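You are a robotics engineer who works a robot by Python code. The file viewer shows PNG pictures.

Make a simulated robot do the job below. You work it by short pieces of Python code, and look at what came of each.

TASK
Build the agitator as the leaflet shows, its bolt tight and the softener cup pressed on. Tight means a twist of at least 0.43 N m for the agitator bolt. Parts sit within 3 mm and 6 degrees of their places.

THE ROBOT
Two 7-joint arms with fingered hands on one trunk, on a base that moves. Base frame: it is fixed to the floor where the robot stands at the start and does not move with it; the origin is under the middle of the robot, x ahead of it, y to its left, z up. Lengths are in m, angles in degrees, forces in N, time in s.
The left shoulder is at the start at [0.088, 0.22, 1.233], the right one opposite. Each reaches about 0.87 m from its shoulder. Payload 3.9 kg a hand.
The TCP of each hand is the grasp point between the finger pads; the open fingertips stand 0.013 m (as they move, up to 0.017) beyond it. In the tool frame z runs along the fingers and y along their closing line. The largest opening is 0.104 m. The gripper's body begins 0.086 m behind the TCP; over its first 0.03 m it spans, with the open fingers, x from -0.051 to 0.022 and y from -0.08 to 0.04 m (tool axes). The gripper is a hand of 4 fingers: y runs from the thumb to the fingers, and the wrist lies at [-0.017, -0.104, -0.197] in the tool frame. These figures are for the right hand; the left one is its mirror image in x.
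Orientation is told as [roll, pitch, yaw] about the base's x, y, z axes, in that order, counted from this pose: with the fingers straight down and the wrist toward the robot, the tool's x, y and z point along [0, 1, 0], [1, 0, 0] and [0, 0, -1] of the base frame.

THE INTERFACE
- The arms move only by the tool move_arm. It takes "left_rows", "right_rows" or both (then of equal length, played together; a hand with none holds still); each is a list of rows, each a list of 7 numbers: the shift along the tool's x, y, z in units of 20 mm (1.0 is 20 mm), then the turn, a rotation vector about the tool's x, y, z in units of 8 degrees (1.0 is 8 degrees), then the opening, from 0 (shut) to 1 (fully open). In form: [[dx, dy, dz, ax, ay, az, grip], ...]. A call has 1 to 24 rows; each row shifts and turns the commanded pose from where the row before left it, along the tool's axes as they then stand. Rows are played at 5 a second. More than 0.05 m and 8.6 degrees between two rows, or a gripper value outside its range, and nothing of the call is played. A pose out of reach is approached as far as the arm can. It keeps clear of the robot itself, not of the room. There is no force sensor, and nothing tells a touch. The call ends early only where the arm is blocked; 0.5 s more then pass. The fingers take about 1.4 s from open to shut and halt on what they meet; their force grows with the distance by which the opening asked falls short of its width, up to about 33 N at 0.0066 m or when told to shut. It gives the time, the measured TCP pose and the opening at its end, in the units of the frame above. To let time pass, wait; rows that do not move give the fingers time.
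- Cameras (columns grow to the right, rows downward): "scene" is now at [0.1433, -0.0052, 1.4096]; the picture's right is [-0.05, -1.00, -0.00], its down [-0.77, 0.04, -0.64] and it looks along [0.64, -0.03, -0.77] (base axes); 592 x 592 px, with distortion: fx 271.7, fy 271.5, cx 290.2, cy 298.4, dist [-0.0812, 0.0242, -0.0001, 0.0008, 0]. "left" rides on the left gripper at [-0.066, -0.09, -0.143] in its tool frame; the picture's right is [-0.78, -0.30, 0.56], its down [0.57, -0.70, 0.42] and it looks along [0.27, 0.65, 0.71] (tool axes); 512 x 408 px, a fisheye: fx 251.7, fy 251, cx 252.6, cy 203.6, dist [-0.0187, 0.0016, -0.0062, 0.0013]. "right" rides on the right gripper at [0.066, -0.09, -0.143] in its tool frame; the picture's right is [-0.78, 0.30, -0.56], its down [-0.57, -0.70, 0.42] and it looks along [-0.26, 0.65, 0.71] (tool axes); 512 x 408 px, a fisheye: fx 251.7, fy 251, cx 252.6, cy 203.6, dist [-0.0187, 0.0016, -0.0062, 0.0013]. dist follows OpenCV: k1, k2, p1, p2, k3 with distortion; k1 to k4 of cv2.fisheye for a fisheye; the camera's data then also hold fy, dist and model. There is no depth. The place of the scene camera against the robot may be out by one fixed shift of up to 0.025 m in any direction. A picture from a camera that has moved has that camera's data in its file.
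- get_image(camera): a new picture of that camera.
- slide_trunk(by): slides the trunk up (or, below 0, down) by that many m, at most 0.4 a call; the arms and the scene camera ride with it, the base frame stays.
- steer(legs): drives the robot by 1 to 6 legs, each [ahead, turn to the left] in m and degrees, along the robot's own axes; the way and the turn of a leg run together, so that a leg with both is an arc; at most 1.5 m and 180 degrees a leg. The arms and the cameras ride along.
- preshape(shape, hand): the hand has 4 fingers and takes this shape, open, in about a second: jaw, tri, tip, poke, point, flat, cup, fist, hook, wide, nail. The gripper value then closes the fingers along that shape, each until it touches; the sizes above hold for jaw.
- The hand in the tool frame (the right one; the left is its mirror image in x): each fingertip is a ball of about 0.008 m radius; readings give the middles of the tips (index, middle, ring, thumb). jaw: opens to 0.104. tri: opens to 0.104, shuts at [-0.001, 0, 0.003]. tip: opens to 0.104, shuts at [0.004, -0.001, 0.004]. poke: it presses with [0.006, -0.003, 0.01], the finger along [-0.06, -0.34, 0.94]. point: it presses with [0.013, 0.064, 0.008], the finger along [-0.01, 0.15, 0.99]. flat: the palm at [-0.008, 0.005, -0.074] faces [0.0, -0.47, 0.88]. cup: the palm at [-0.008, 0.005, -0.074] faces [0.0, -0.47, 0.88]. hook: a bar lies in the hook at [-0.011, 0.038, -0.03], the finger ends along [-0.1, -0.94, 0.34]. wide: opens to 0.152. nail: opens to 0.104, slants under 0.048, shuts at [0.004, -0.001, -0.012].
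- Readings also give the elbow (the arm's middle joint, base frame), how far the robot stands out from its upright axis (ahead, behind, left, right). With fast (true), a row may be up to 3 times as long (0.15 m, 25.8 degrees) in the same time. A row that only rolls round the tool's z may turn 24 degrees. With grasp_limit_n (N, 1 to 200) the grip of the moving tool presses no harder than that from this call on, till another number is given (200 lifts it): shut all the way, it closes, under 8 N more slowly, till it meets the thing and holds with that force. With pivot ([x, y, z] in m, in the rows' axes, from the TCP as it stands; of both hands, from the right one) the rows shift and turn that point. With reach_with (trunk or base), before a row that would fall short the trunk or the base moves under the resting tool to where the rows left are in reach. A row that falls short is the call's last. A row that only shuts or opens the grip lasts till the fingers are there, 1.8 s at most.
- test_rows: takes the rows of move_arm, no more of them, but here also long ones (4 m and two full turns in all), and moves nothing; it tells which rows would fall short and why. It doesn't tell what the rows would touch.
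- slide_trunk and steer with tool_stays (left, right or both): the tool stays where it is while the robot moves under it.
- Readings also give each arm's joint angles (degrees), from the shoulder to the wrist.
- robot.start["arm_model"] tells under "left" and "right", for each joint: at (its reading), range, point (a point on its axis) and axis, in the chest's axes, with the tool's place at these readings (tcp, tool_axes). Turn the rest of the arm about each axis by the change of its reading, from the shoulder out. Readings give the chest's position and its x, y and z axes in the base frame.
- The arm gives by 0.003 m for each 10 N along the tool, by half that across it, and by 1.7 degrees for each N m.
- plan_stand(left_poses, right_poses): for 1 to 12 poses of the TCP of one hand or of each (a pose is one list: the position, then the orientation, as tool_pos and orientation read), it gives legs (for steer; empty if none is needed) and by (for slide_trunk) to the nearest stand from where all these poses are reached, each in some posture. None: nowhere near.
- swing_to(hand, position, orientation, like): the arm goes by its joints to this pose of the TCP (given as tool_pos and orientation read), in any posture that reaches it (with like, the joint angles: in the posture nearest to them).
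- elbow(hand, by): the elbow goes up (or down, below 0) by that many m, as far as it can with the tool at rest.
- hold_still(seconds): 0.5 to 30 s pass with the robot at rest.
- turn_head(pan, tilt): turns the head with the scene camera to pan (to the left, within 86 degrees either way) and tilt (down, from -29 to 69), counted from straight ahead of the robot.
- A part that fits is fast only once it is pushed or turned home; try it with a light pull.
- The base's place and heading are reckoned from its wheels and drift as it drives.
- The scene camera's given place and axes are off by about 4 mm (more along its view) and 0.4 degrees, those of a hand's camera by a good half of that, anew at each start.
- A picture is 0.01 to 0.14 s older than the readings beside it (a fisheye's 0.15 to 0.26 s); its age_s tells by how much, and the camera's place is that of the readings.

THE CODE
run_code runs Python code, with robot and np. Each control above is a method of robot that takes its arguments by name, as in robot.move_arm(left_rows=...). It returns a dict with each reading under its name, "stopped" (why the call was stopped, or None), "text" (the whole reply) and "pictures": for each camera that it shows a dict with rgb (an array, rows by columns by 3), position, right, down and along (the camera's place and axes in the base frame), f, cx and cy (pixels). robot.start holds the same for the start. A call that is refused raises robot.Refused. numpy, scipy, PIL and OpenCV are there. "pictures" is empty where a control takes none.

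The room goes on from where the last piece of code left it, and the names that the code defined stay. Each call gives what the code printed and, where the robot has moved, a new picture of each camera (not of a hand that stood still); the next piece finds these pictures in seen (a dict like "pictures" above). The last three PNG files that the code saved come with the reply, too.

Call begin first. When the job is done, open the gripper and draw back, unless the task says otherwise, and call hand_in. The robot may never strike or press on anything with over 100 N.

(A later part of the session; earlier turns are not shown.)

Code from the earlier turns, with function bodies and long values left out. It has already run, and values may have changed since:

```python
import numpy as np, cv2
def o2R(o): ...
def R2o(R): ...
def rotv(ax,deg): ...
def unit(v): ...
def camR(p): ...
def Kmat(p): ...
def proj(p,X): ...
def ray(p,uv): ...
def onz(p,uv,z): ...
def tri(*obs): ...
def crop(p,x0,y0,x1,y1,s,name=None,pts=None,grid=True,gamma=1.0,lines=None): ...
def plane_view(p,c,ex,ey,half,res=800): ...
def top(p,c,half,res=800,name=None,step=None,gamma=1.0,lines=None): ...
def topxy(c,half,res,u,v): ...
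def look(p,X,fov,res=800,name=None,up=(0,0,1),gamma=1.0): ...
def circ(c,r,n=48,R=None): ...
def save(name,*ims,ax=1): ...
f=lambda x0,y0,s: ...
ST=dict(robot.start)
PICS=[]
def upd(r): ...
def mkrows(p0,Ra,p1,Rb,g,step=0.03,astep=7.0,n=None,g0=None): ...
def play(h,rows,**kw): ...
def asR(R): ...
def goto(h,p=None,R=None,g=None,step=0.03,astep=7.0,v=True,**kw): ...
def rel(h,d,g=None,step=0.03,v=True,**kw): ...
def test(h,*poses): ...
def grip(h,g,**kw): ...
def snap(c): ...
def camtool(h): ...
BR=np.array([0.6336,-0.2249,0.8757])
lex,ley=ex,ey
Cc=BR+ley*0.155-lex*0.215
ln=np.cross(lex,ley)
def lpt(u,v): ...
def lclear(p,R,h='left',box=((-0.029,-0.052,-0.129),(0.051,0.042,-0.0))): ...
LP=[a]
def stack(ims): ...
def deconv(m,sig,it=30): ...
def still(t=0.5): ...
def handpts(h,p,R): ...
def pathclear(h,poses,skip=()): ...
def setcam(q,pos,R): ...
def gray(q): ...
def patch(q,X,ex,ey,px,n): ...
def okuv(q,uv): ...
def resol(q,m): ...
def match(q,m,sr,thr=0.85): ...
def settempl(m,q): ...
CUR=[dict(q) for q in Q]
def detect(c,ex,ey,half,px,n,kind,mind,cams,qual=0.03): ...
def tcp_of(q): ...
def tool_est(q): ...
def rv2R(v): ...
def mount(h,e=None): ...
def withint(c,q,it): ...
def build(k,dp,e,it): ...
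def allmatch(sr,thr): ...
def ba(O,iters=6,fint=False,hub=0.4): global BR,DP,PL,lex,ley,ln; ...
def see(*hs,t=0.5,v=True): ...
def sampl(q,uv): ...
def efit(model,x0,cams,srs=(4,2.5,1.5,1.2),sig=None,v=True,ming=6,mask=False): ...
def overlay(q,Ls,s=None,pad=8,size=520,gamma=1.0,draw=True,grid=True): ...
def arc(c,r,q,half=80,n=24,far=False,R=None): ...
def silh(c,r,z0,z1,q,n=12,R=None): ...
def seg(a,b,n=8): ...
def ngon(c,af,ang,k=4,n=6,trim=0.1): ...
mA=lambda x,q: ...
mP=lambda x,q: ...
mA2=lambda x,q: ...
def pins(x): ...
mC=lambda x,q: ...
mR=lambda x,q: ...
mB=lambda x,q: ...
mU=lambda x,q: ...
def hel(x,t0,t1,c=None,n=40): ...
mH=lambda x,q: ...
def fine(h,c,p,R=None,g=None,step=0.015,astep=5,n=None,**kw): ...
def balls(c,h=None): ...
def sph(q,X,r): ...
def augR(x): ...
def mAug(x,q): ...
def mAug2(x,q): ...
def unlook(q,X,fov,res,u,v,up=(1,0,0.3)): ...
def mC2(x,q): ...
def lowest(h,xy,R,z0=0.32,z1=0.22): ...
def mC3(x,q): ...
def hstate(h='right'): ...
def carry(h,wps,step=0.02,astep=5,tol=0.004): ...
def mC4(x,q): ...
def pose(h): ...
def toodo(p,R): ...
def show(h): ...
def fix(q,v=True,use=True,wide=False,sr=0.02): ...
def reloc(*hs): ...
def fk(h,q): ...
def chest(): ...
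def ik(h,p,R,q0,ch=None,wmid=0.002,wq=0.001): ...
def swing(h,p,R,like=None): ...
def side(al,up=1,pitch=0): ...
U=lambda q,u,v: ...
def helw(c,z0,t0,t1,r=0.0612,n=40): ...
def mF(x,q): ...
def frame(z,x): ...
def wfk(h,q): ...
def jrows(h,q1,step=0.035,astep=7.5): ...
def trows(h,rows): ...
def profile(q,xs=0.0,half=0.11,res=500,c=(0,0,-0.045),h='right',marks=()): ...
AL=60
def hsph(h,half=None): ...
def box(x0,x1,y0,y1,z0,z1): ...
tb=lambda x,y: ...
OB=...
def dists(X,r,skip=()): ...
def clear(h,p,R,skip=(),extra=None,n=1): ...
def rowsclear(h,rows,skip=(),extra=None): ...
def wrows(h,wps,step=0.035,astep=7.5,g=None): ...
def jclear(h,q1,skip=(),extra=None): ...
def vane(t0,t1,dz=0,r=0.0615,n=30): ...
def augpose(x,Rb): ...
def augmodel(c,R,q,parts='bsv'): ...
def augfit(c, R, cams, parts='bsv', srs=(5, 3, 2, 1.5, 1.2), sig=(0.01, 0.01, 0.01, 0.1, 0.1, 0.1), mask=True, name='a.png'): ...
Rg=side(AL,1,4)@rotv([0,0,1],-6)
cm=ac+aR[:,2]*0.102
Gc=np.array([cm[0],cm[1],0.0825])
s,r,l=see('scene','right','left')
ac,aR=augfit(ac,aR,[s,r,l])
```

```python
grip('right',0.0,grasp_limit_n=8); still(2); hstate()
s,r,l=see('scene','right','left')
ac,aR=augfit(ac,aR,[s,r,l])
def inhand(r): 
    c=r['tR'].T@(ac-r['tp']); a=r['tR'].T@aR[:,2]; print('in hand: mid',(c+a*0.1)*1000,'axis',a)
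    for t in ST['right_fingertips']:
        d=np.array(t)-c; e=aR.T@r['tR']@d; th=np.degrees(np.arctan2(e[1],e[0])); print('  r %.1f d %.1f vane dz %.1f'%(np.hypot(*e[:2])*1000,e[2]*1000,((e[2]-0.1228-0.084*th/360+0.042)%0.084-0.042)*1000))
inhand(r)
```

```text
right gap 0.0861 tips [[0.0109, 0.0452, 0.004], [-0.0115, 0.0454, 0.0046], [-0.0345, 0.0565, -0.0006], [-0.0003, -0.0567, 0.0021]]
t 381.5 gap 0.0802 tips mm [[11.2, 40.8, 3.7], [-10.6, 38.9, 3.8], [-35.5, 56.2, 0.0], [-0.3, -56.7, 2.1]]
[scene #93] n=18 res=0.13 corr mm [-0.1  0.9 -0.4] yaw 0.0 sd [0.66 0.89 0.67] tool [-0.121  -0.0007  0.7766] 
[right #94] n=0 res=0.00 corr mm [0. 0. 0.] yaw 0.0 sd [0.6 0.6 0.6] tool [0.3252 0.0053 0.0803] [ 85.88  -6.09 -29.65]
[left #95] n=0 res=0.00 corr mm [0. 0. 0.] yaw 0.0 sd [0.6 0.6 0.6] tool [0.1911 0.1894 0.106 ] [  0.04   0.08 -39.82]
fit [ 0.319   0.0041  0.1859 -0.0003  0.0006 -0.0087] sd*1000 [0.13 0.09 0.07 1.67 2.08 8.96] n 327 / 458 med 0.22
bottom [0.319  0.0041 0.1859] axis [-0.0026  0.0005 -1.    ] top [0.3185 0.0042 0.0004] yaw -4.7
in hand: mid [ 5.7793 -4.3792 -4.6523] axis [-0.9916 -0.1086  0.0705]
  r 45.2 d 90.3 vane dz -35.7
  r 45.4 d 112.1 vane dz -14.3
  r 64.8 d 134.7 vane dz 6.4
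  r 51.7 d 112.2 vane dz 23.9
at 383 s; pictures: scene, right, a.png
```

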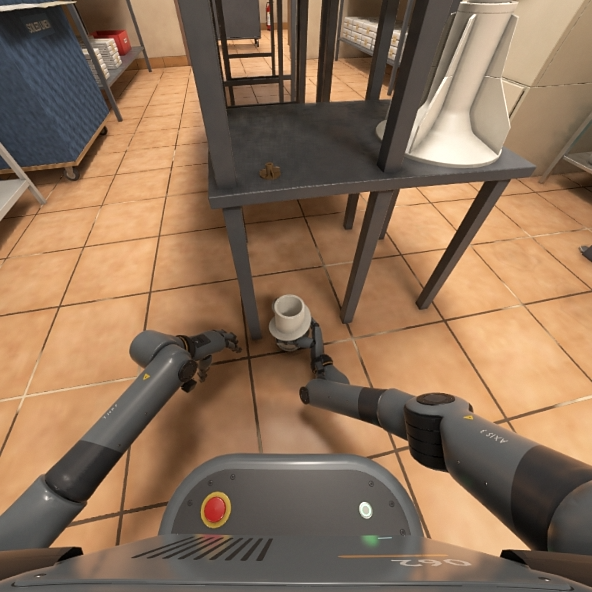

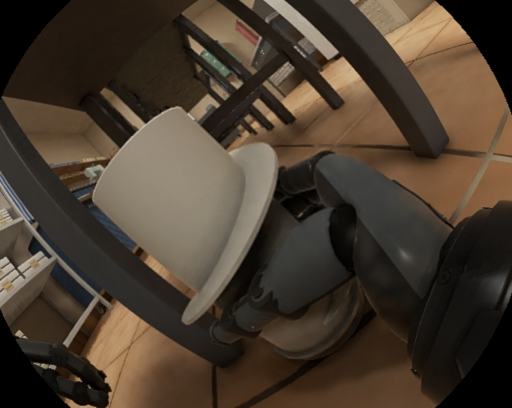

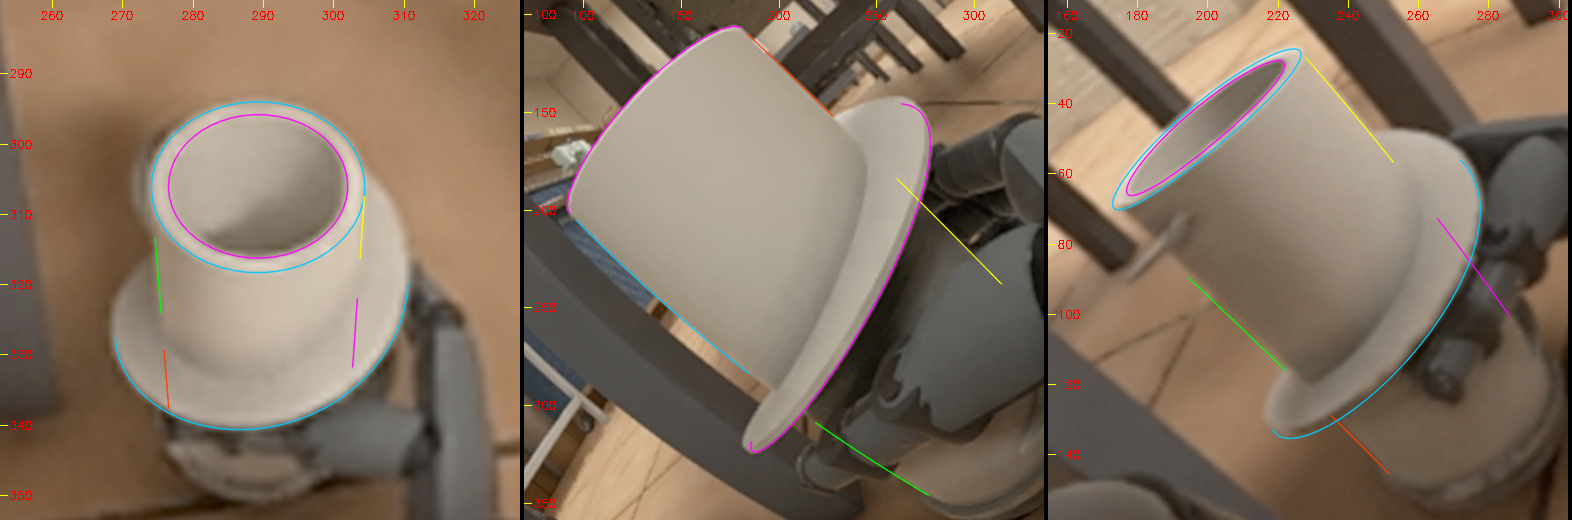

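```python
grip('right',0.0,grasp_limit_n=11); still(2); hstate(); ra=see('right',v=False)
rel('right',[0,0,0.008],step=0.002,v=False); hstate(); rb=see('right',v=False)
still(10); hstate(); rc=see('right',v=False)
def diffim(a,b):
    g1,g2=gray(a),gray(b); return np.clip(np.stack([g1,g2,g2],2)*1.3,0,255).astype(np.uint8)
save('a.png',crop(diffim(ra,rb),70,90,380,380,2.5),crop(diffim(rb,rc),70,90,380,380,2.5))
```

```text
right gap 0.0768 tips [[0.0112, 0.0408, 0.0037], [-0.0106, 0.0389, 0.0038], [-0.0344, 0.0557, 0.0], [-0.0002, -0.054, 0.0032]]
t 387.7 gap 0.0767 tips mm [[11.2, 40.8, 3.7], [-10.6, 38.9, 3.8], [-34.4, 55.7, 0.0], [-0.2, -54.0, 3.2]]
t 390.0 gap 0.0772 tips mm [[11.6, 40.6, 4.3], [-10.6, 38.9, 3.8], [-34.4, 55.7, 0.0], [-0.4, -55.3, 3.2]]
t 401.1 gap 0.0763 tips mm [[10.3, 39.8, 3.5], [-10.1, 38.3, 5.0], [-34.1, 53.6, 0.5], [0.1, -54.7, 3.5]]
at 402 s; pictures: scene, right, a.png
```

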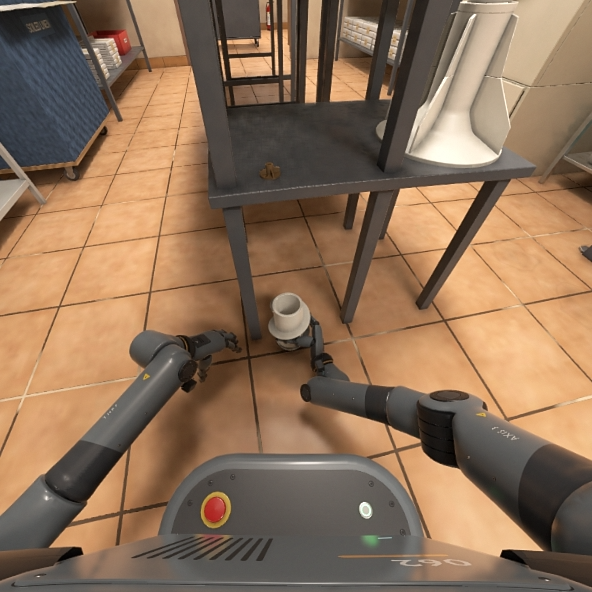

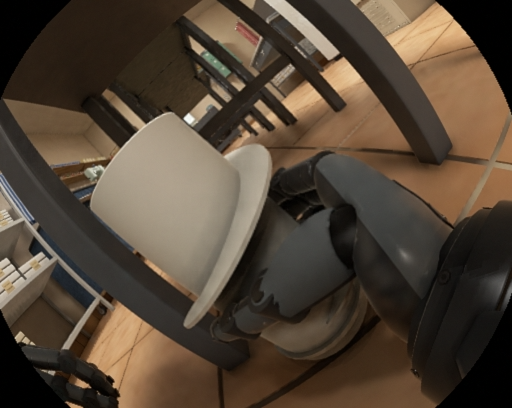

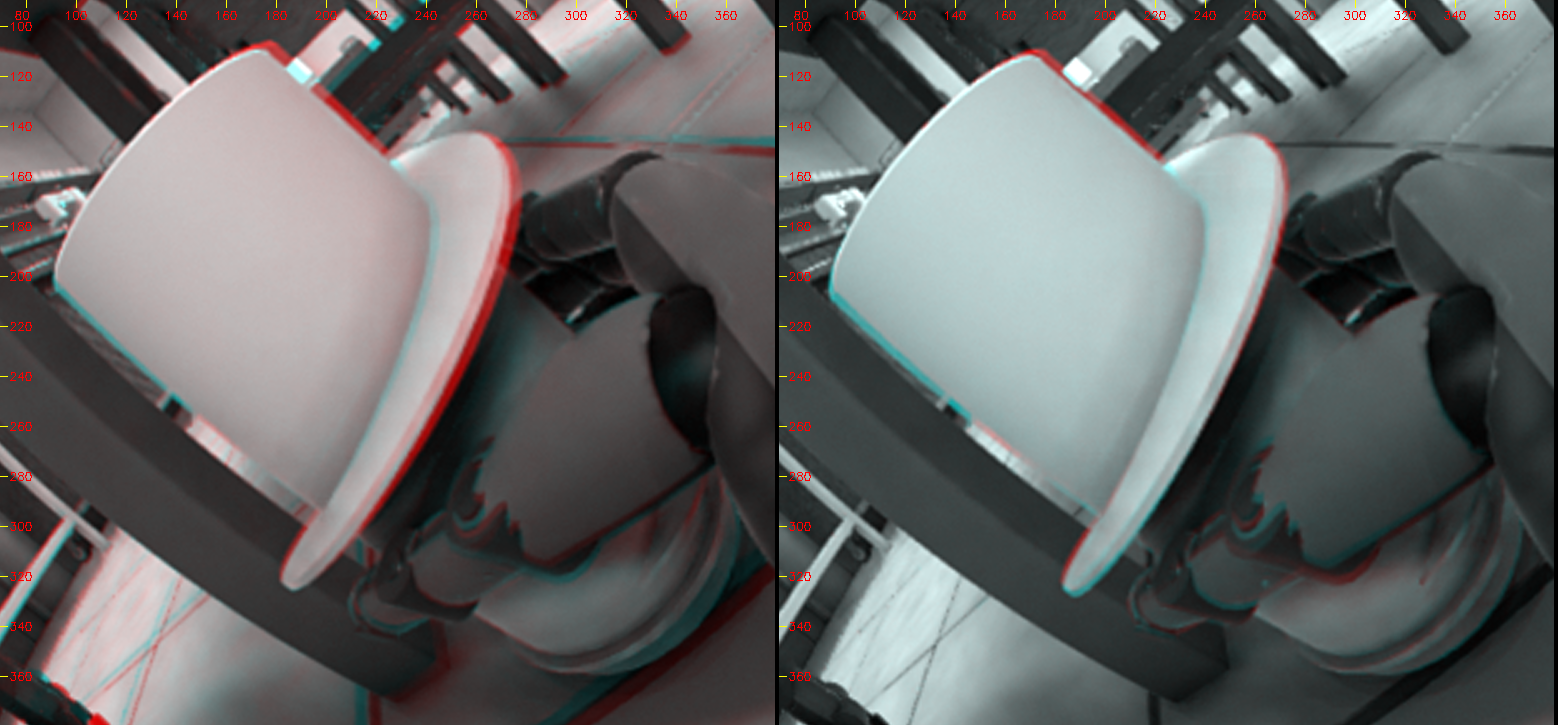

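```python
s,r,l=see('scene','right','left',v=False); ac,aR=augfit(ac+[0,0,0.008],aR,[s,r,l],name=None); inhand(r); r1=r
still(20); hstate()
s,r,l=see('scene','right','left',v=False); ac,aR=augfit(ac,aR,[s,r,l]); inhand(r)
save('b.png',crop(diffim(r1,r),70,90,380,380,2.5))
```

```text
fit [ 0.3182  0.0102  0.1941 -0.0494  0.0093  0.0153] sd*1000 [0.12 0.08 0.07 1.49 2.11 8.12] n 338 / 458 med 0.21
bottom [0.3182 0.0102 0.1941] axis [-0.0115 -0.049  -0.9987] top [0.3161 0.0011 0.0089] yaw -3.9
in hand: mid [ 5.3079 -5.857  -4.2875] axis [-0.9955 -0.0916  0.0236]
  r 45.7 d 91.0 vane dz -35.5
  r 46.3 d 111.5 vane dz -14.8
  r 62.8 d 133.2 vane dz 5.1
  r 50.5 d 109.6 vane dz 21.1
t 425.8 gap 0.0778 tips mm [[10.3, 39.8, 3.5], [-10.3, 38.8, 3.7], [-34.6, 54.3, -0.5], [0.5, -56.7, 1.8]]
fit [ 0.3194  0.0132  0.1939 -0.0296  0.0047  0.0008] sd*1000 [0.13 0.08 0.07 1.41 2.14 7.99] n 339 / 458 med 0.21
bottom [0.3194 0.0132 0.1939] axis [-0.0161 -0.0785 -0.9968] top [ 0.3164 -0.0014  0.009 ] yaw -3.9
in hand: mid [ 5.2852 -5.2503 -3.9033] axis [-0.9967 -0.0808 -0.0043]
  r 45.1 d 91.3 vane dz -35.4
  r 45.8 d 111.9 vane dz -14.7
  r 62.7 d 134.9 vane dz 6.8
  r 51.2 d 108.9 vane dz 20.5
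at 427 s; pictures: scene, a.png, b.png
```

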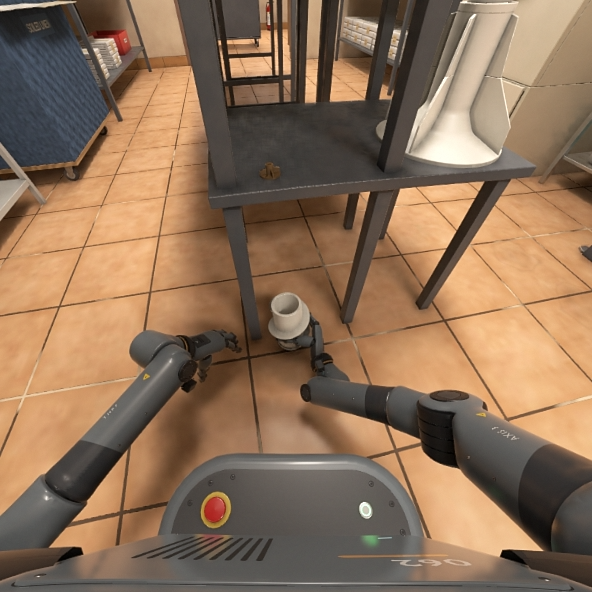

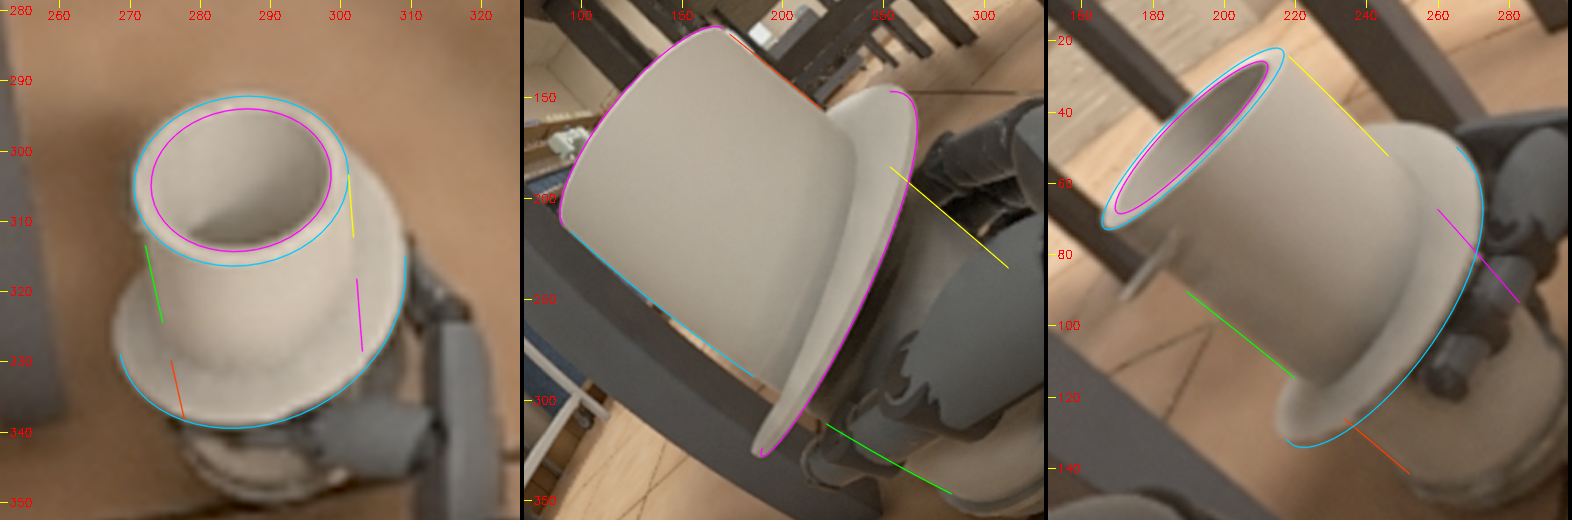

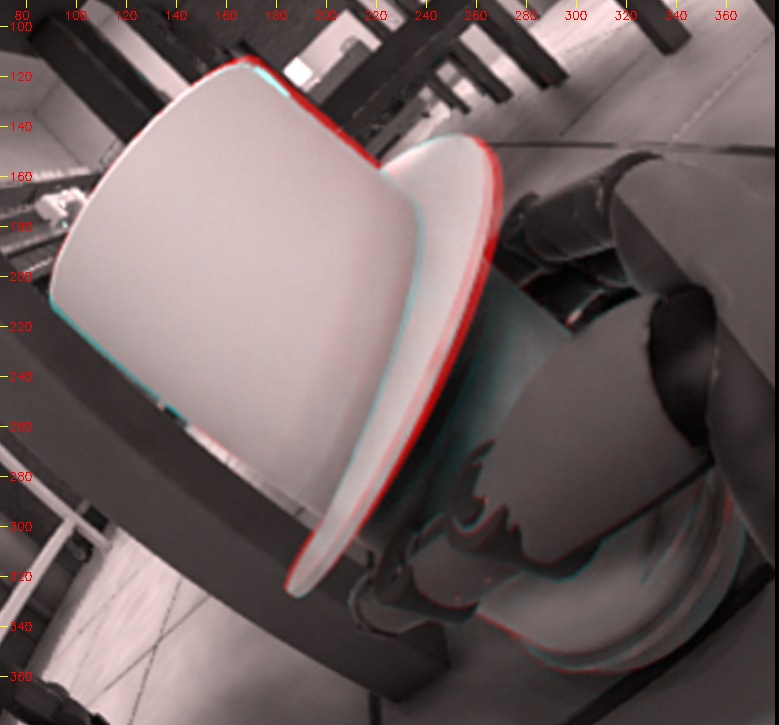

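```python
def augextra(r):
    c=r['tR'].T@(ac-r['tp']); a=r['tR'].T@aR[:,2]; return np.array([[*(c+a*d),rr] for d,rr in((0.02,0.05),(0.05,0.062),(0.09,0.062),(0.13,0.062),(0.165,0.05))])
def hold_rel(r): return r['tR'].T@(ac-r['tp']),r['tR'].T@aR
HC,HR=hold_rel(r); EX=augextra(r); OB.pop('auger',None)
p,R=pose('right'); Rf=side(55,1,0)@rotv([0,0,1],-5)
wps=[([0.30,-0.02,0.11],R),([0.24,-0.11,0.16],R),([0.19,-0.25,0.24],Rf)]
rows=wrows('right',wps,step=0.02,astep=4); print(rowsclear('right',rows,extra=EX)); trows('right',rows)
print(ik('right',*wps[-1],ST['right_joint angles']))
```

```text
{'floor': -0.017}
18 every row is in reach
(array([  4.,  73., -65., 113.,  86.,  56.,  52.]), 0.0, array([-0.18, -0.49,  0.49]), array([-0.01, -0.35,  0.21]))
at 429 s; pictures: scene
```

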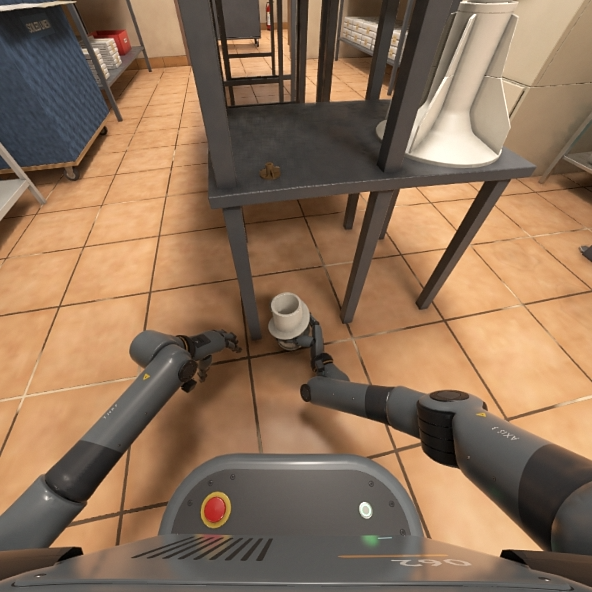

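```python
play('right',rows); show('right'); hstate()
def held():
    global ac,aR,HC,HR,r,s,l
    s,r,l=see('scene','right','left',v=False); return r['tp']+r['tR']@HC,r['tR']@HR
c_,R_=held(); ac,aR=augfit(c_,R_,[s,r]); inhand(r); HC,HR=hold_rel(r)
q1=np.array(ST['right_joint angles']); q1[6]-=180
rows,pp=jrows('right',q1,astep=7.6); print(pp[::4].round(2).tolist(),rowsclear('right',rows,extra=EX)); trows('right',rows)
print((wfk('right',q1)[1]@HR)[:,2])
```

```text
right pos [ 0.1933 -0.2497  0.2389] ori [ 90.1  -4.5 -34.7] gap 0.0776 q [23.8, 76.2, -87.2, 113.0, 93.5, 65.2, 53.0] elb [-0.125 -0.491  0.514] t 435.4
t 435.4 gap 0.0776 tips mm [[10.3, 39.8, 3.5], [-10.3, 38.8, 3.7], [-34.2, 53.0, 0.4], [0.5, -56.7, 1.8]]
fit [ 0.1862 -0.2489  0.343  -0.0103 -0.0019  0.0052] sd*1000 [ 0.13  0.11  0.1   2.1   2.66 10.35] n 238 / 281 med 0.3
bottom [ 0.1862 -0.2489  0.343 ] axis [-0.0009 -0.0099 -1.    ] top [ 0.1861 -0.2507  0.1575] yaw -8.2
in hand: mid [ 4.964  -5.3998 -4.226 ] axis [-0.9972 -0.0734 -0.0117]
  r 45.3 d 91.3 vane dz -35.5
  r 45.9 d 111.9 vane dz -14.7
  r 61.3 d 134.7 vane dz 6.8
  r 51.2 d 108.1 vane dz 19.5
[[0.19, -0.25, 0.24], [0.19, -0.25, 0.22], [0.2, -0.25, 0.2], [0.2, -0.27, 0.19], [0.21, -0.29, 0.18], [0.21, -0.3, 0.19], [0.22, -0.32, 0.2]] {'floor': 0.068}
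25 every row is in reach
[-0.101  -0.0235  0.9946]
at 438 s; pictures: scene, right, a.png
```

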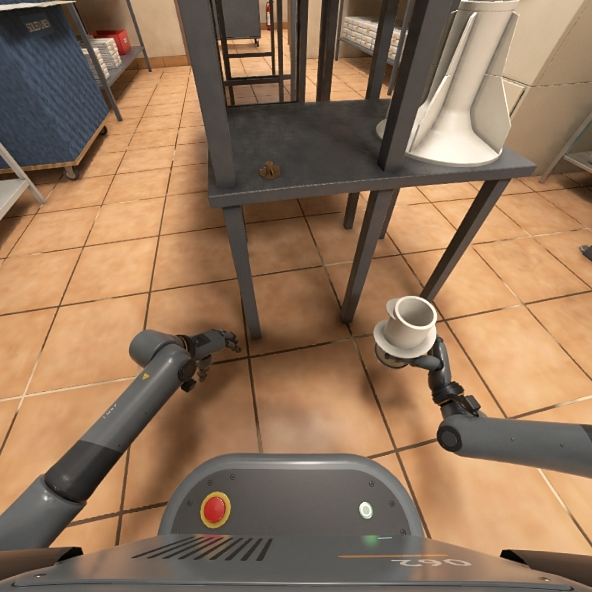

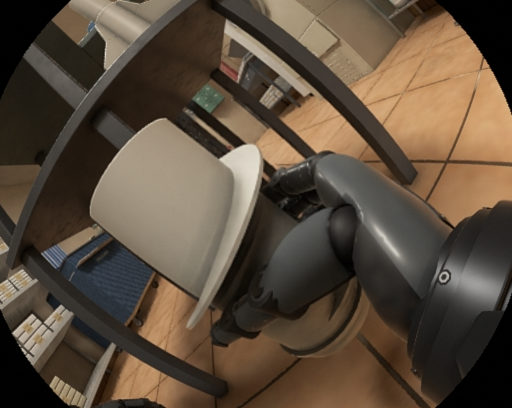

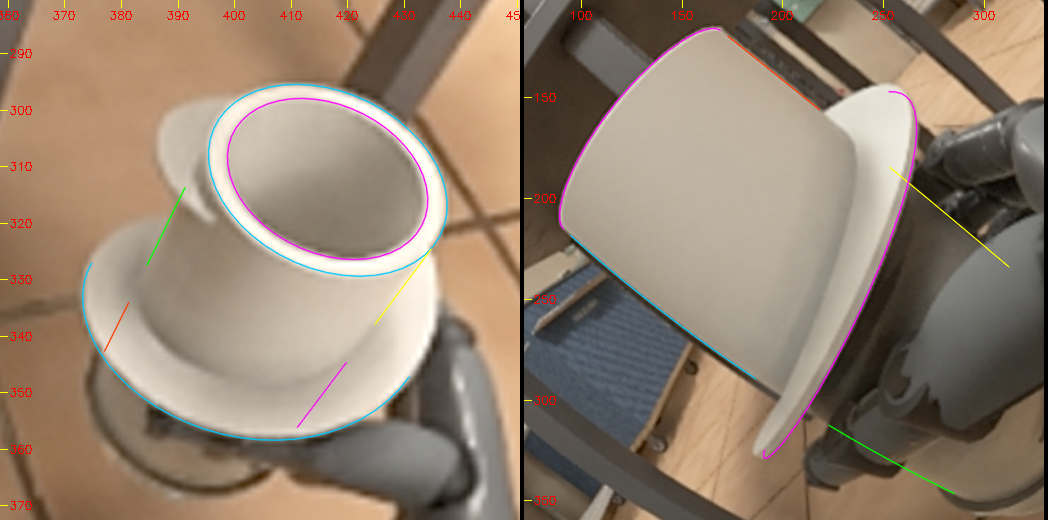

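```python
rows,pp=jrows('right',q1,astep=5.2); n=len(rows)//3+1
for i in range(0,len(rows),n):
    play('right',rows[i:i+n]); show('right'); hstate()
    if abs(ST['right_finger_gap']-0.0775)>0.004: break
c_,R_=held(); ac,aR=augfit(c_,R_,[s,r],parts='btsv'); inhand(r)
```

```text
right pos [ 0.1963 -0.2561  0.1987] ori [ 37.8 -49.8 -10.8] gap 0.0844 q [23.0, 76.0, -86.8, 112.5, 92.6, 65.1, -9.7] elb [-0.128 -0.492  0.518] t 443.4
t 443.4 gap 0.0844 tips mm [[9.4, 39.8, 4.3], [-10.3, 38.8, 3.7], [-34.8, 50.4, 0.3], [0.5, -56.7, 1.8]]
fit [ 0.1642 -0.1646  0.2386 -0.0379 -0.0308 -0.0484] sd*1000 [ 0.16  0.1   0.08  3.14 10.72  4.08] n 276 / 369 med 0.25
bottom [ 0.1642 -0.1646  0.2386] axis [ 0.227  -0.8854 -0.4057] top [ 0.2063 -0.3288  0.1633] yaw 1.4
in hand: mid [ 4.5131 -6.3579 -4.0665] axis [-0.9961 -0.0576 -0.0666]
  r 46.5 d 91.9 vane dz -34.3
  r 46.7 d 111.6 vane dz -14.4
  r 59.3 d 135.6 vane dz 8.6
  r 50.4 d 106.5 vane dz 18.3
at 445 s; pictures: scene, right, a.png
```

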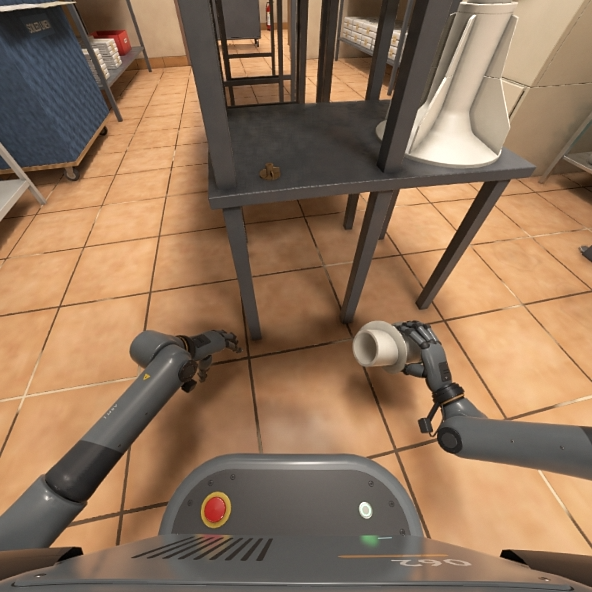

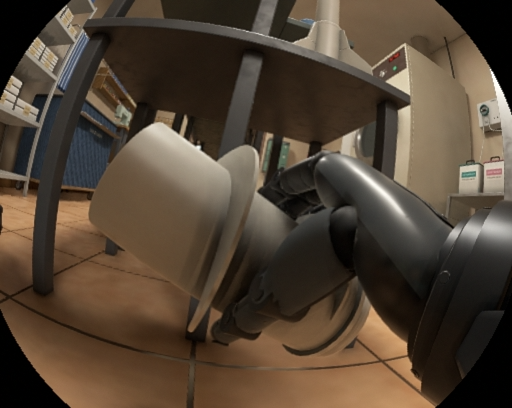

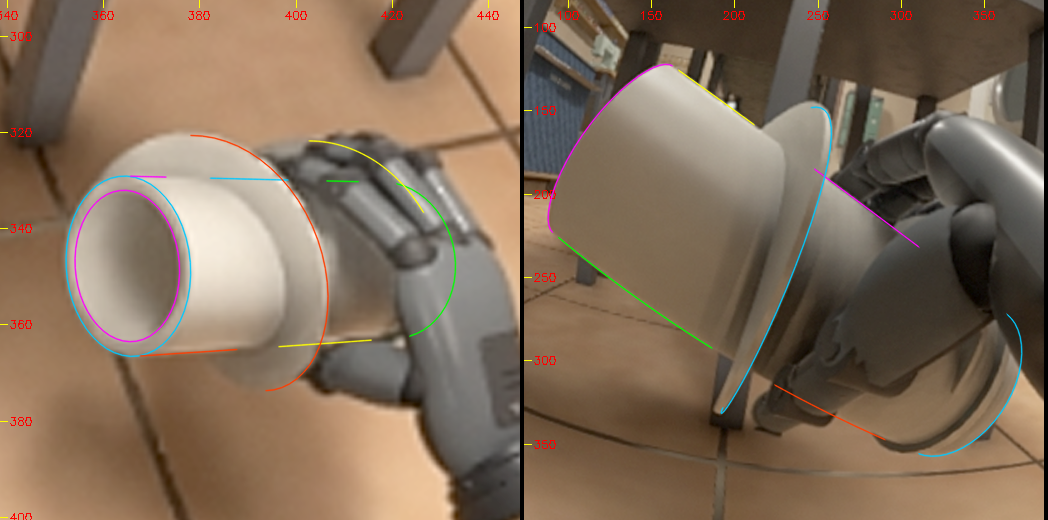

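```python
HC,HR=hold_rel(r)
def span(h='right'): t=ST[h+'_fingertips']; return (t[0][1]+t[1][1])/2-t[3][1]
rows,pp=jrows('right',np.r_[ST['right_joint angles'][:6],q1[6]],astep=5.2); n=len(rows)//2+1; s0=span()
for i in range(0,len(rows),n):
    play('right',rows[i:i+n]); show('right'); hstate()
    if abs(span()-s0)>0.004: break
c_,R_=held(); ac,aR=augfit(c_,R_,[s,r],parts='btsv'); inhand(r)
```

```text
right pos [ 0.2086 -0.2924  0.1857] ori [-54.4 -41.   58.8] gap 0.0837 q [24.5, 76.2, -88.4, 112.8, 93.7, 65.6, -71.1] elb [-0.124 -0.489  0.516] t 450.0
t 450.0 gap 0.0837 tips mm [[9.4, 39.8, 4.3], [-10.7, 37.4, 4.8], [-33.5, 48.9, 0.3], [0.5, -56.7, 1.8]]
right pos [ 0.2172 -0.3178  0.2095] ori [-94.8   1.7  71. ] gap 0.0762 q [25.6, 76.0, -89.7, 112.7, 94.2, 66.4, -127.7] elb [-0.12  -0.491  0.518] t 453.1
t 453.1 gap 0.0762 tips mm [[9.7, 39.6, 3.4], [-10.6, 39.2, 4.0], [-33.5, 48.9, 0.3], [0.1, -55.0, 3.0]]
fit [ 0.224  -0.3258  0.1063 -0.0447  0.0122  0.1431] sd*1000 [ 0.29  0.1   0.09  2.6   2.24 13.89] n 266 / 369 med 0.28
bottom [ 0.224  -0.3258  0.1063] axis [-0.1424  0.0434  0.9889] top [ 0.1976 -0.3178  0.2897] yaw 55.3
in hand: mid [ 4.3351 -5.7781 -4.7305] axis [-0.9972 -0.0331 -0.067 ]
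  r 45.8 d 92.6 vane dz -31.7
  r 46.5 d 112.8 vane dz -10.9
  r 56.4 d 135.6 vane dz 10.8
  r 49.7 d 105.3 vane dz 18.6
at 455 s; pictures: scene, right, a.png
```

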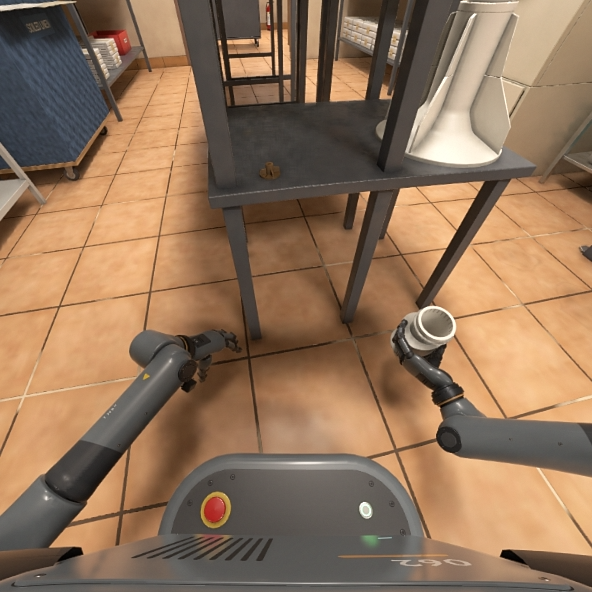

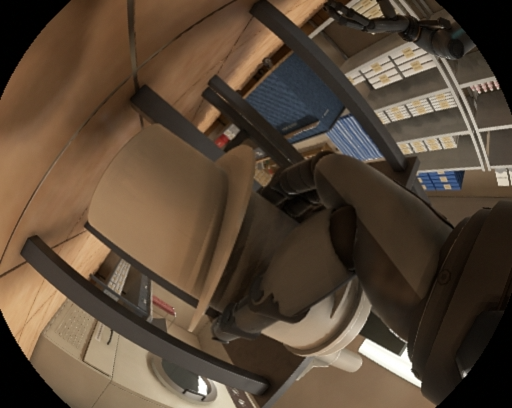

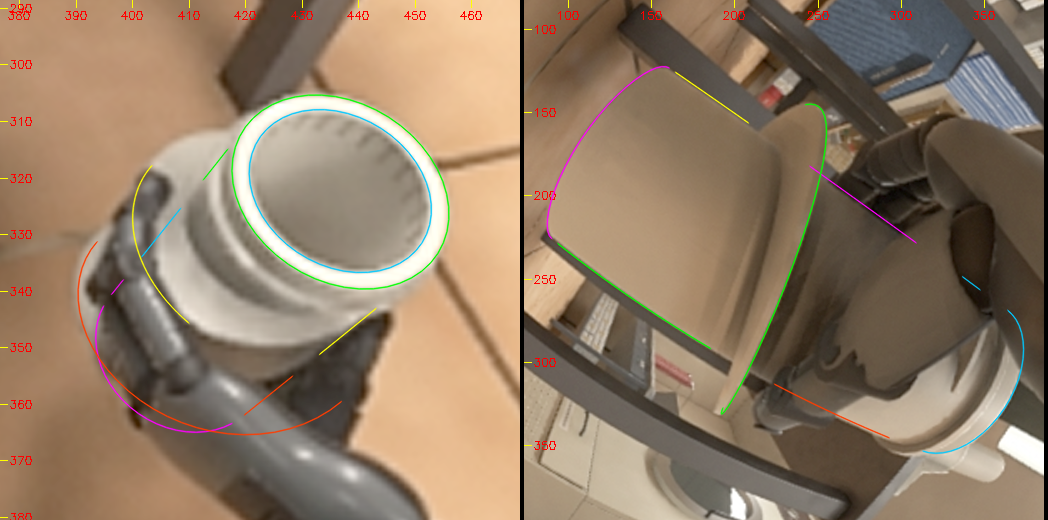

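```python
HC,HR=hold_rel(r)
def lp2(u,v):
    X=Cc+np.array([0.2215,-0.9752,0])*(u-700)*0.48/1400-np.array([0.4763,0.1082,0.8726])*(v-495)*0.48/1400; return X-ln*((X-BR)@ln)
LPc=[fix(q,v=False,sr=0.02) for q in LP]
pool=LPc+CUR[:13]+[fix(PICS[i],v=False) for i in (60,61,62)]
def panel(X,half,res=600,k=10):
    c=[]
    for q in pool:
        m=dict(X=X,ex=lex,ey=ley); rr=resol(q,m)
        if rr is None: continue
        _,uv=patch(q,X,lex,ley,half/10*0.8,10)
        if okuv(q,uv): c.append((rr*(1.25 if q['cam']=='left' else 1),q))
    c.sort(key=lambda a:a[0]); c=[a for a in c if a[0]<c[0][0]*1.3][:k]; print([(round(a[0]*1000,2),a[1]['id']) for a in c])
    return np.mean([plane_view(q,X,lex,ley,half,res).astype(np.float32) for _,q in c],0)
PN={1:(lp2(322,250),0.045),2:(lp2(710,280),0.04),4:(lp2(322,535),0.035),8:(lp2(712,770),0.045),9:(lp2(1100,785),0.045),3:(lp2(1100,305),0.035)}
PI={k:panel(*v) for k,v in PN.items()}
save('a.png',*[deconv(PI[k],4,10)[40:-40,40:-40] for k in (1,2,4)]); save('b.png',*[deconv(PI[k],4,10)[40:-40,40:-40] for k in (8,9,3)])
```

```text
[(np.float64(1.14), 2), (np.float64(1.14), 4), (np.float64(1.14), 3), (np.float64(1.14), 5), (np.float64(1.15), 6), (np.float64(1.15), 1), (np.float64(1.15), 7), (np.float64(1.15), 9), (np.float64(1.15), 8), (np.float64(1.16), 10)]
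[(np.float64(1.49), 14), (np.float64(1.52), 13), (np.float64(1.56), 2), (np.float64(1.56), 4), (np.float64(1.56), 1), (np.float64(1.56), 3), (np.float64(1.57), 5), (np.float64(1.57), 6), (np.float64(1.58), 7), (np.float64(1.58), 8)]
[(np.float64(1.19), 2), (np.float64(1.19), 3), (np.float64(1.19), 4), (np.float64(1.19), 5), (np.float64(1.19), 1), (np.float64(1.19), 6), (np.float64(1.2), 7), (np.float64(1.2), 9), (np.float64(1.2), 8), (np.float64(1.21), 10)]
[(np.float64(1.17), 18), (np.float64(1.27), 12), (np.float64(1.42), 19), (np.float64(1.48), 15)]
[(np.float64(1.13), 17), (np.float64(1.17), 18), (np.float64(1.18), 16), (np.float64(1.26), 12), (np.float64(1.38), 15), (np.float64(1.43), 22), (np.float64(1.45), 11)]
[(np.float64(1.3), 12), (np.float64(1.31), 17), (np.float64(1.34), 11), (np.float64(1.38), 18), (np.float64(1.39), 14), (np.float64(1.39), 15), (np.float64(1.53), 21)]
at 455 s; pictures: a.png, b.png
```

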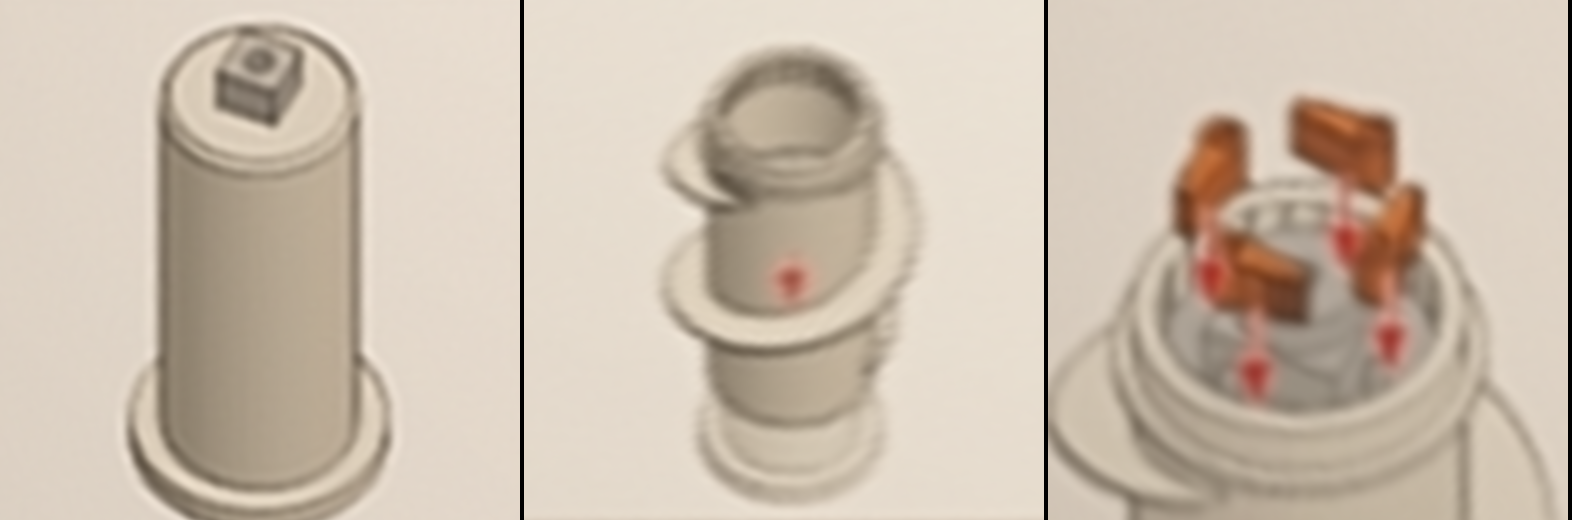

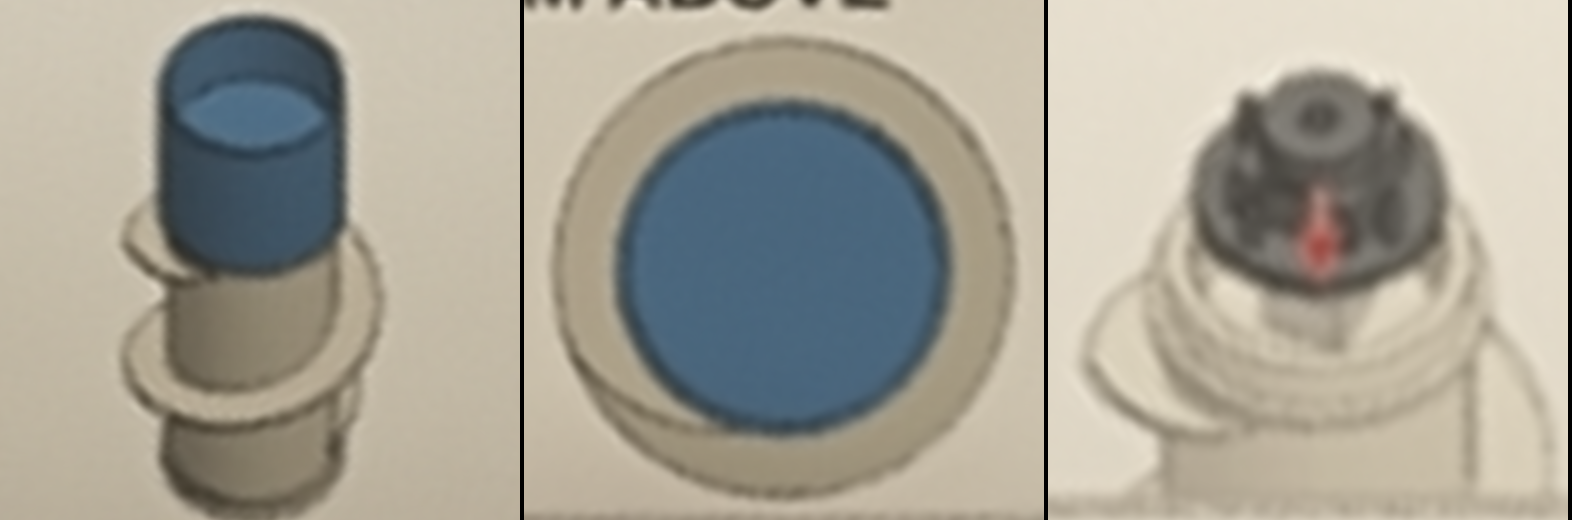

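```python
P0=np.array([0.5488,-0.3360,0.0])
def tool_for(bottom,psi): Rt=rotv([0,0,1],psi)@HR.T; return np.array(bottom)-Rt@HC,Rt
qn=ST['right_joint angles']
for psi in (55,75,95,115,135):
    pa,Ra=tool_for([*P0[:2],0.945],psi); pb,Rb=tool_for([*P0[:2],0.750],psi)
    print(psi,'az',np.degrees(np.arctan2(Ra[1,2],Ra[0,2])).round(),clear('right',pb,Rb,skip=('post',),n=3))
    for z in (1.15,1.25):
        print('   ',z,ik('right',pa,Ra,qn,ch=[-0.12,0,z]),ik('right',pb,Rb,qn,ch=[-0.12,0,z]))
```

```text
55 az -19.0 [('table', 0.011), ('ring', 0.061), ('side', 0.062)]
    1.15 (array([  88.,   97., -101.,  119.,  146.,   24., -133.]), 0.0, array([ 0.05, -0.49,  1.24]), array([ 0.34, -0.37,  1.08])) (array([  44.,   77.,  -77.,  103.,  116.,   35., -123.]), 0.0, array([ 0.09, -0.48,  1.11]), array([ 0.34, -0.37,  0.89]))
    1.25 (array([  62.,   88.,  -87.,  114.,  130.,   32., -127.]), 0.0, array([ 0.08, -0.49,  1.29]), array([ 0.34, -0.37,  1.08])) (array([  30.,   60.,  -68.,   86.,   95.,   35., -114.]), 0.0, array([ 0.09, -0.45,  1.12]), array([ 0.34, -0.37,  0.89]))
75 az 1.0 [('table', 0.017), ('ring', 0.076), ('side', 0.079)]
    1.15 (array([ 50.,  97., -71., 110.,  60.,  24., -60.]), 0.0, array([ 0.03, -0.5 ,  1.2 ]), array([ 0.36, -0.44,  1.08])) (array([ 41.,  76., -80.,  90.,  62.,  38., -75.]), 0.0, array([ 0.08, -0.48,  1.1 ]), array([ 0.36, -0.44,  0.89]))
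    1.25 (array([ 44.,  87., -75., 103.,  64.,  31., -72.]), 0.0, array([ 0.06, -0.5 ,  1.25]), array([ 0.36, -0.44,  1.08])) (array([ 37.,  60., -84.,  69.,  58.,  47., -74.]), 0.0, array([ 0.11, -0.44,  1.13]), array([ 0.36, -0.44,  0.89]))
95 az 21.0 [('table', 0.029), ('ring', 0.08), ('side', 0.081)]
    1.15 (array([ 57.,  89., -82.,  86.,  26.,  54., -30.]), 0.0, array([ 0.07, -0.49,  1.18]), array([ 0.41, -0.5 ,  1.08])) (array([ 46.,  67., -89.,  64.,  33.,  63., -48.]), 0.0, array([ 0.12, -0.46,  1.08]), array([ 0.41, -0.5 ,  0.89]))
    1.25 (array([ 51.,  80., -86.,  78.,  30.,  57., -41.]), 0.0, array([ 0.09, -0.48,  1.24]), array([ 0.41, -0.5 ,  1.08])) (array([  44.,   44., -101.,   29.,   42.,   77.,  -49.]), 0.1, array([ 0.15, -0.38,  1.09]), array([ 0.41, -0.5 ,  0.89]))
115 az 41.0 [('table', 0.033), ('side', 0.066), ('abase', 0.083)]
    1.15 (array([ 64.,  73., -88.,  55.,  15.,  85., -22.]), 0.0, array([ 0.14, -0.46,  1.15]), array([ 0.47, -0.53,  1.08])) (array([  59.,   42., -147.,   20.,   70.,  102.,  -41.]), 4.0, array([ 0.19, -0.37,  1.04]), array([ 0.46, -0.53,  0.89]))
    1.25 (array([ 57.,  63., -92.,  43.,  19.,  90., -31.]), 0.0, array([ 0.16, -0.43,  1.2 ]), array([ 0.47, -0.53,  1.08])) (array([  52.,   38., -147.,   20.,   72.,   94.,  -48.]), 25.0, array([ 0.17, -0.36,  1.1 ]), array([ 0.43, -0.51,  0.92]))
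135 az 61.0 [('table', 0.044), ('side', 0.055), ('abase', 0.083)]
    1.15 (array([  75.,   54., -125.,   24.,   38.,  115.,  -26.]), 12.0, array([ 0.2 , -0.39,  1.13]), array([ 0.52, -0.54,  1.09])) (array([  61.,   43., -147.,   19.,   58.,  109.,  -43.]), 34.3, array([ 0.19, -0.37,  1.05]), array([ 0.48, -0.53,  0.92]))
    1.25 (array([  69.,   47., -147.,   20.,   58.,  115.,  -37.]), 19.9, array([ 0.2 , -0.38,  1.19]), array([ 0.5 , -0.54,  1.1 ])) (array([  55.,   39., -147.,   19.,   59.,  100.,  -49.]), 53.0, array([ 0.18, -0.36,  1.12]), array([ 0.45, -0.51,  0.95]))
at 455 s; pictures: none, as the robot has not moved
```

```python
EX=augextra(r)
play('left',wrows('left',[([0.12,0.30,0.30],[0,0,-30])])); show('left')
pa,Ra=tool_for([0.21,-0.36,0.14],65); rows=wrows('right',[(pa,Ra)],step=0.02,astep=4); print(rowsclear('right',rows,extra=EX)); play('right',rows); hstate()
for by in (0.28,0.28):
    upd(robot.slide_trunk(by=by)); hstate()
show('right'); show('left')
pa,Ra=tool_for([0.28,-0.50,0.97],80)
rows=wrows('right',[tool_for([0.25,-0.48,0.80],70),(pa,Ra)],step=0.025,astep=4); print(rowsclear('right',rows,extra=EX)); trows('right',rows)
```

```text
left pos [0.1189 0.3007 0.2993] ori [  0.1  -0.4 -29.9] gap 0.0942 q [-26.6, 46.2, 10.1, 143.0, 53.7, -70.2, -5.1] elb [-0.304  0.43   0.414] t 458.4
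{'floor': 0.08}
t 459.9 gap 0.076 tips mm [[10.6, 38.6, 4.0], [-10.6, 39.2, 4.0], [-33.8, 47.6, -1.4], [0.1, -55.0, 3.0]]
t 464.2 gap 0.0769 tips mm [[10.0, 39.5, 5.4], [-11.4, 39.0, 5.2], [-33.8, 48.6, 0.2], [0.1, -55.0, 3.0]]
t 468.5 gap 0.0769 tips mm [[10.1, 38.1, 4.2], [-11.4, 39.0, 5.2], [-33.8, 49.0, 0.0], [0.1, -55.0, 3.0]]
right pos [ 0.215  -0.3557  0.8019] ori [-86.4   2.   81.2] gap 0.0769 q [30.4, 91.2, -92.9, 117.6, 83.6, 55.5, -107.7] elb [-0.142 -0.512  1.145] t 468.5
left pos [0.1197 0.3008 0.8588] ori [  0.2  -0.3 -29.9] gap 0.0942 q [-26.3, 46.2, 10.2, 143.1, 53.8, -70.7, -5.0] elb [-0.302  0.429  0.969] t 468.5
{'table': 0.118}
14 every row is in reach
at 469 s; pictures: scene, right, left
```

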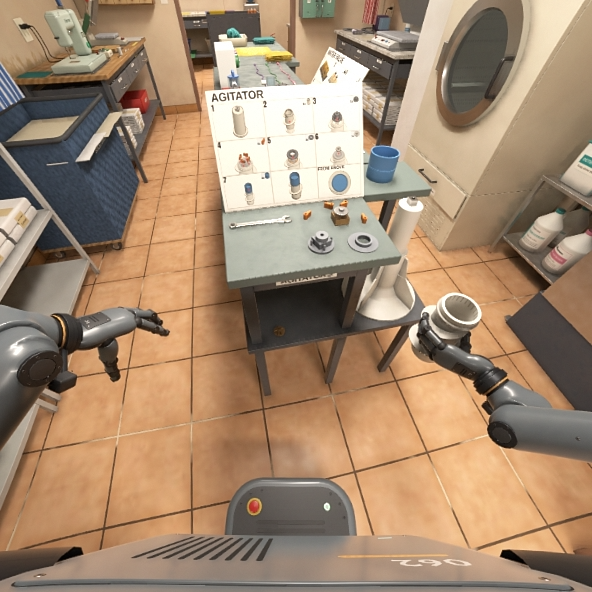

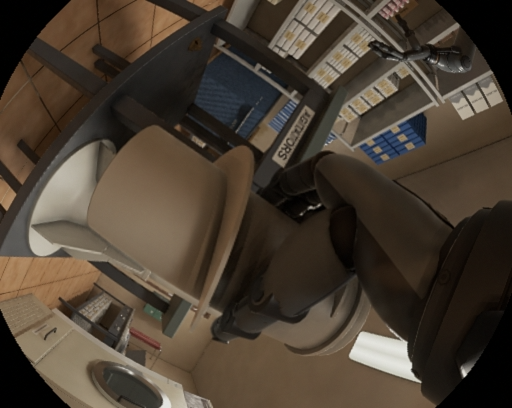

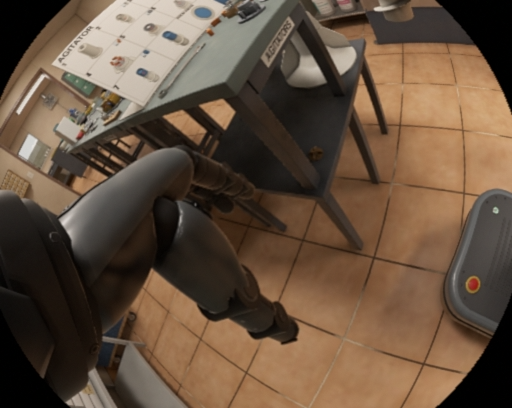

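```python
play('right',rows); hstate(); show('right')
rows=wrows('left',[([0.20,0.25,0.95],[0,0,-30]),([0.28,0.10,1.02],[0,0,-35])]); print(rowsclear('left',rows)); play('left',rows); show('left')
print(clear('left',pose('left')[0]+[0.2,0,0],pose('left')[1]),clear('right',pose('right')[0]+[0.2,0,0],pose('right')[1],extra=EX))
```

```text
t 474.2 gap 0.0784 tips mm [[9.5, 39.6, 4.5], [-11.4, 39.0, 5.2], [-33.9, 49.4, -0.4], [0.0, -56.0, 1.5]]
right pos [ 0.2865 -0.4933  1.0759] ori [-85.8   1.6  95.8] gap 0.0784 q [40.1, 115.0, -78.5, 97.1, 41.1, 60.9, -38.4] elb [-0.194 -0.498  1.254] t 474.2
{'table': 0.082}
left pos [0.2808 0.0986 1.0183] ori [  0.1   0.3 -34.8] gap 0.0942 q [41.7, 43.6, -25.3, 121.9, 54.9, -90.0, 24.1] elb [0.004 0.387 1.024] t 477.0
('leaflet', 0.07) ('post', 0.104)
at 477 s; pictures: scene, right, left
```

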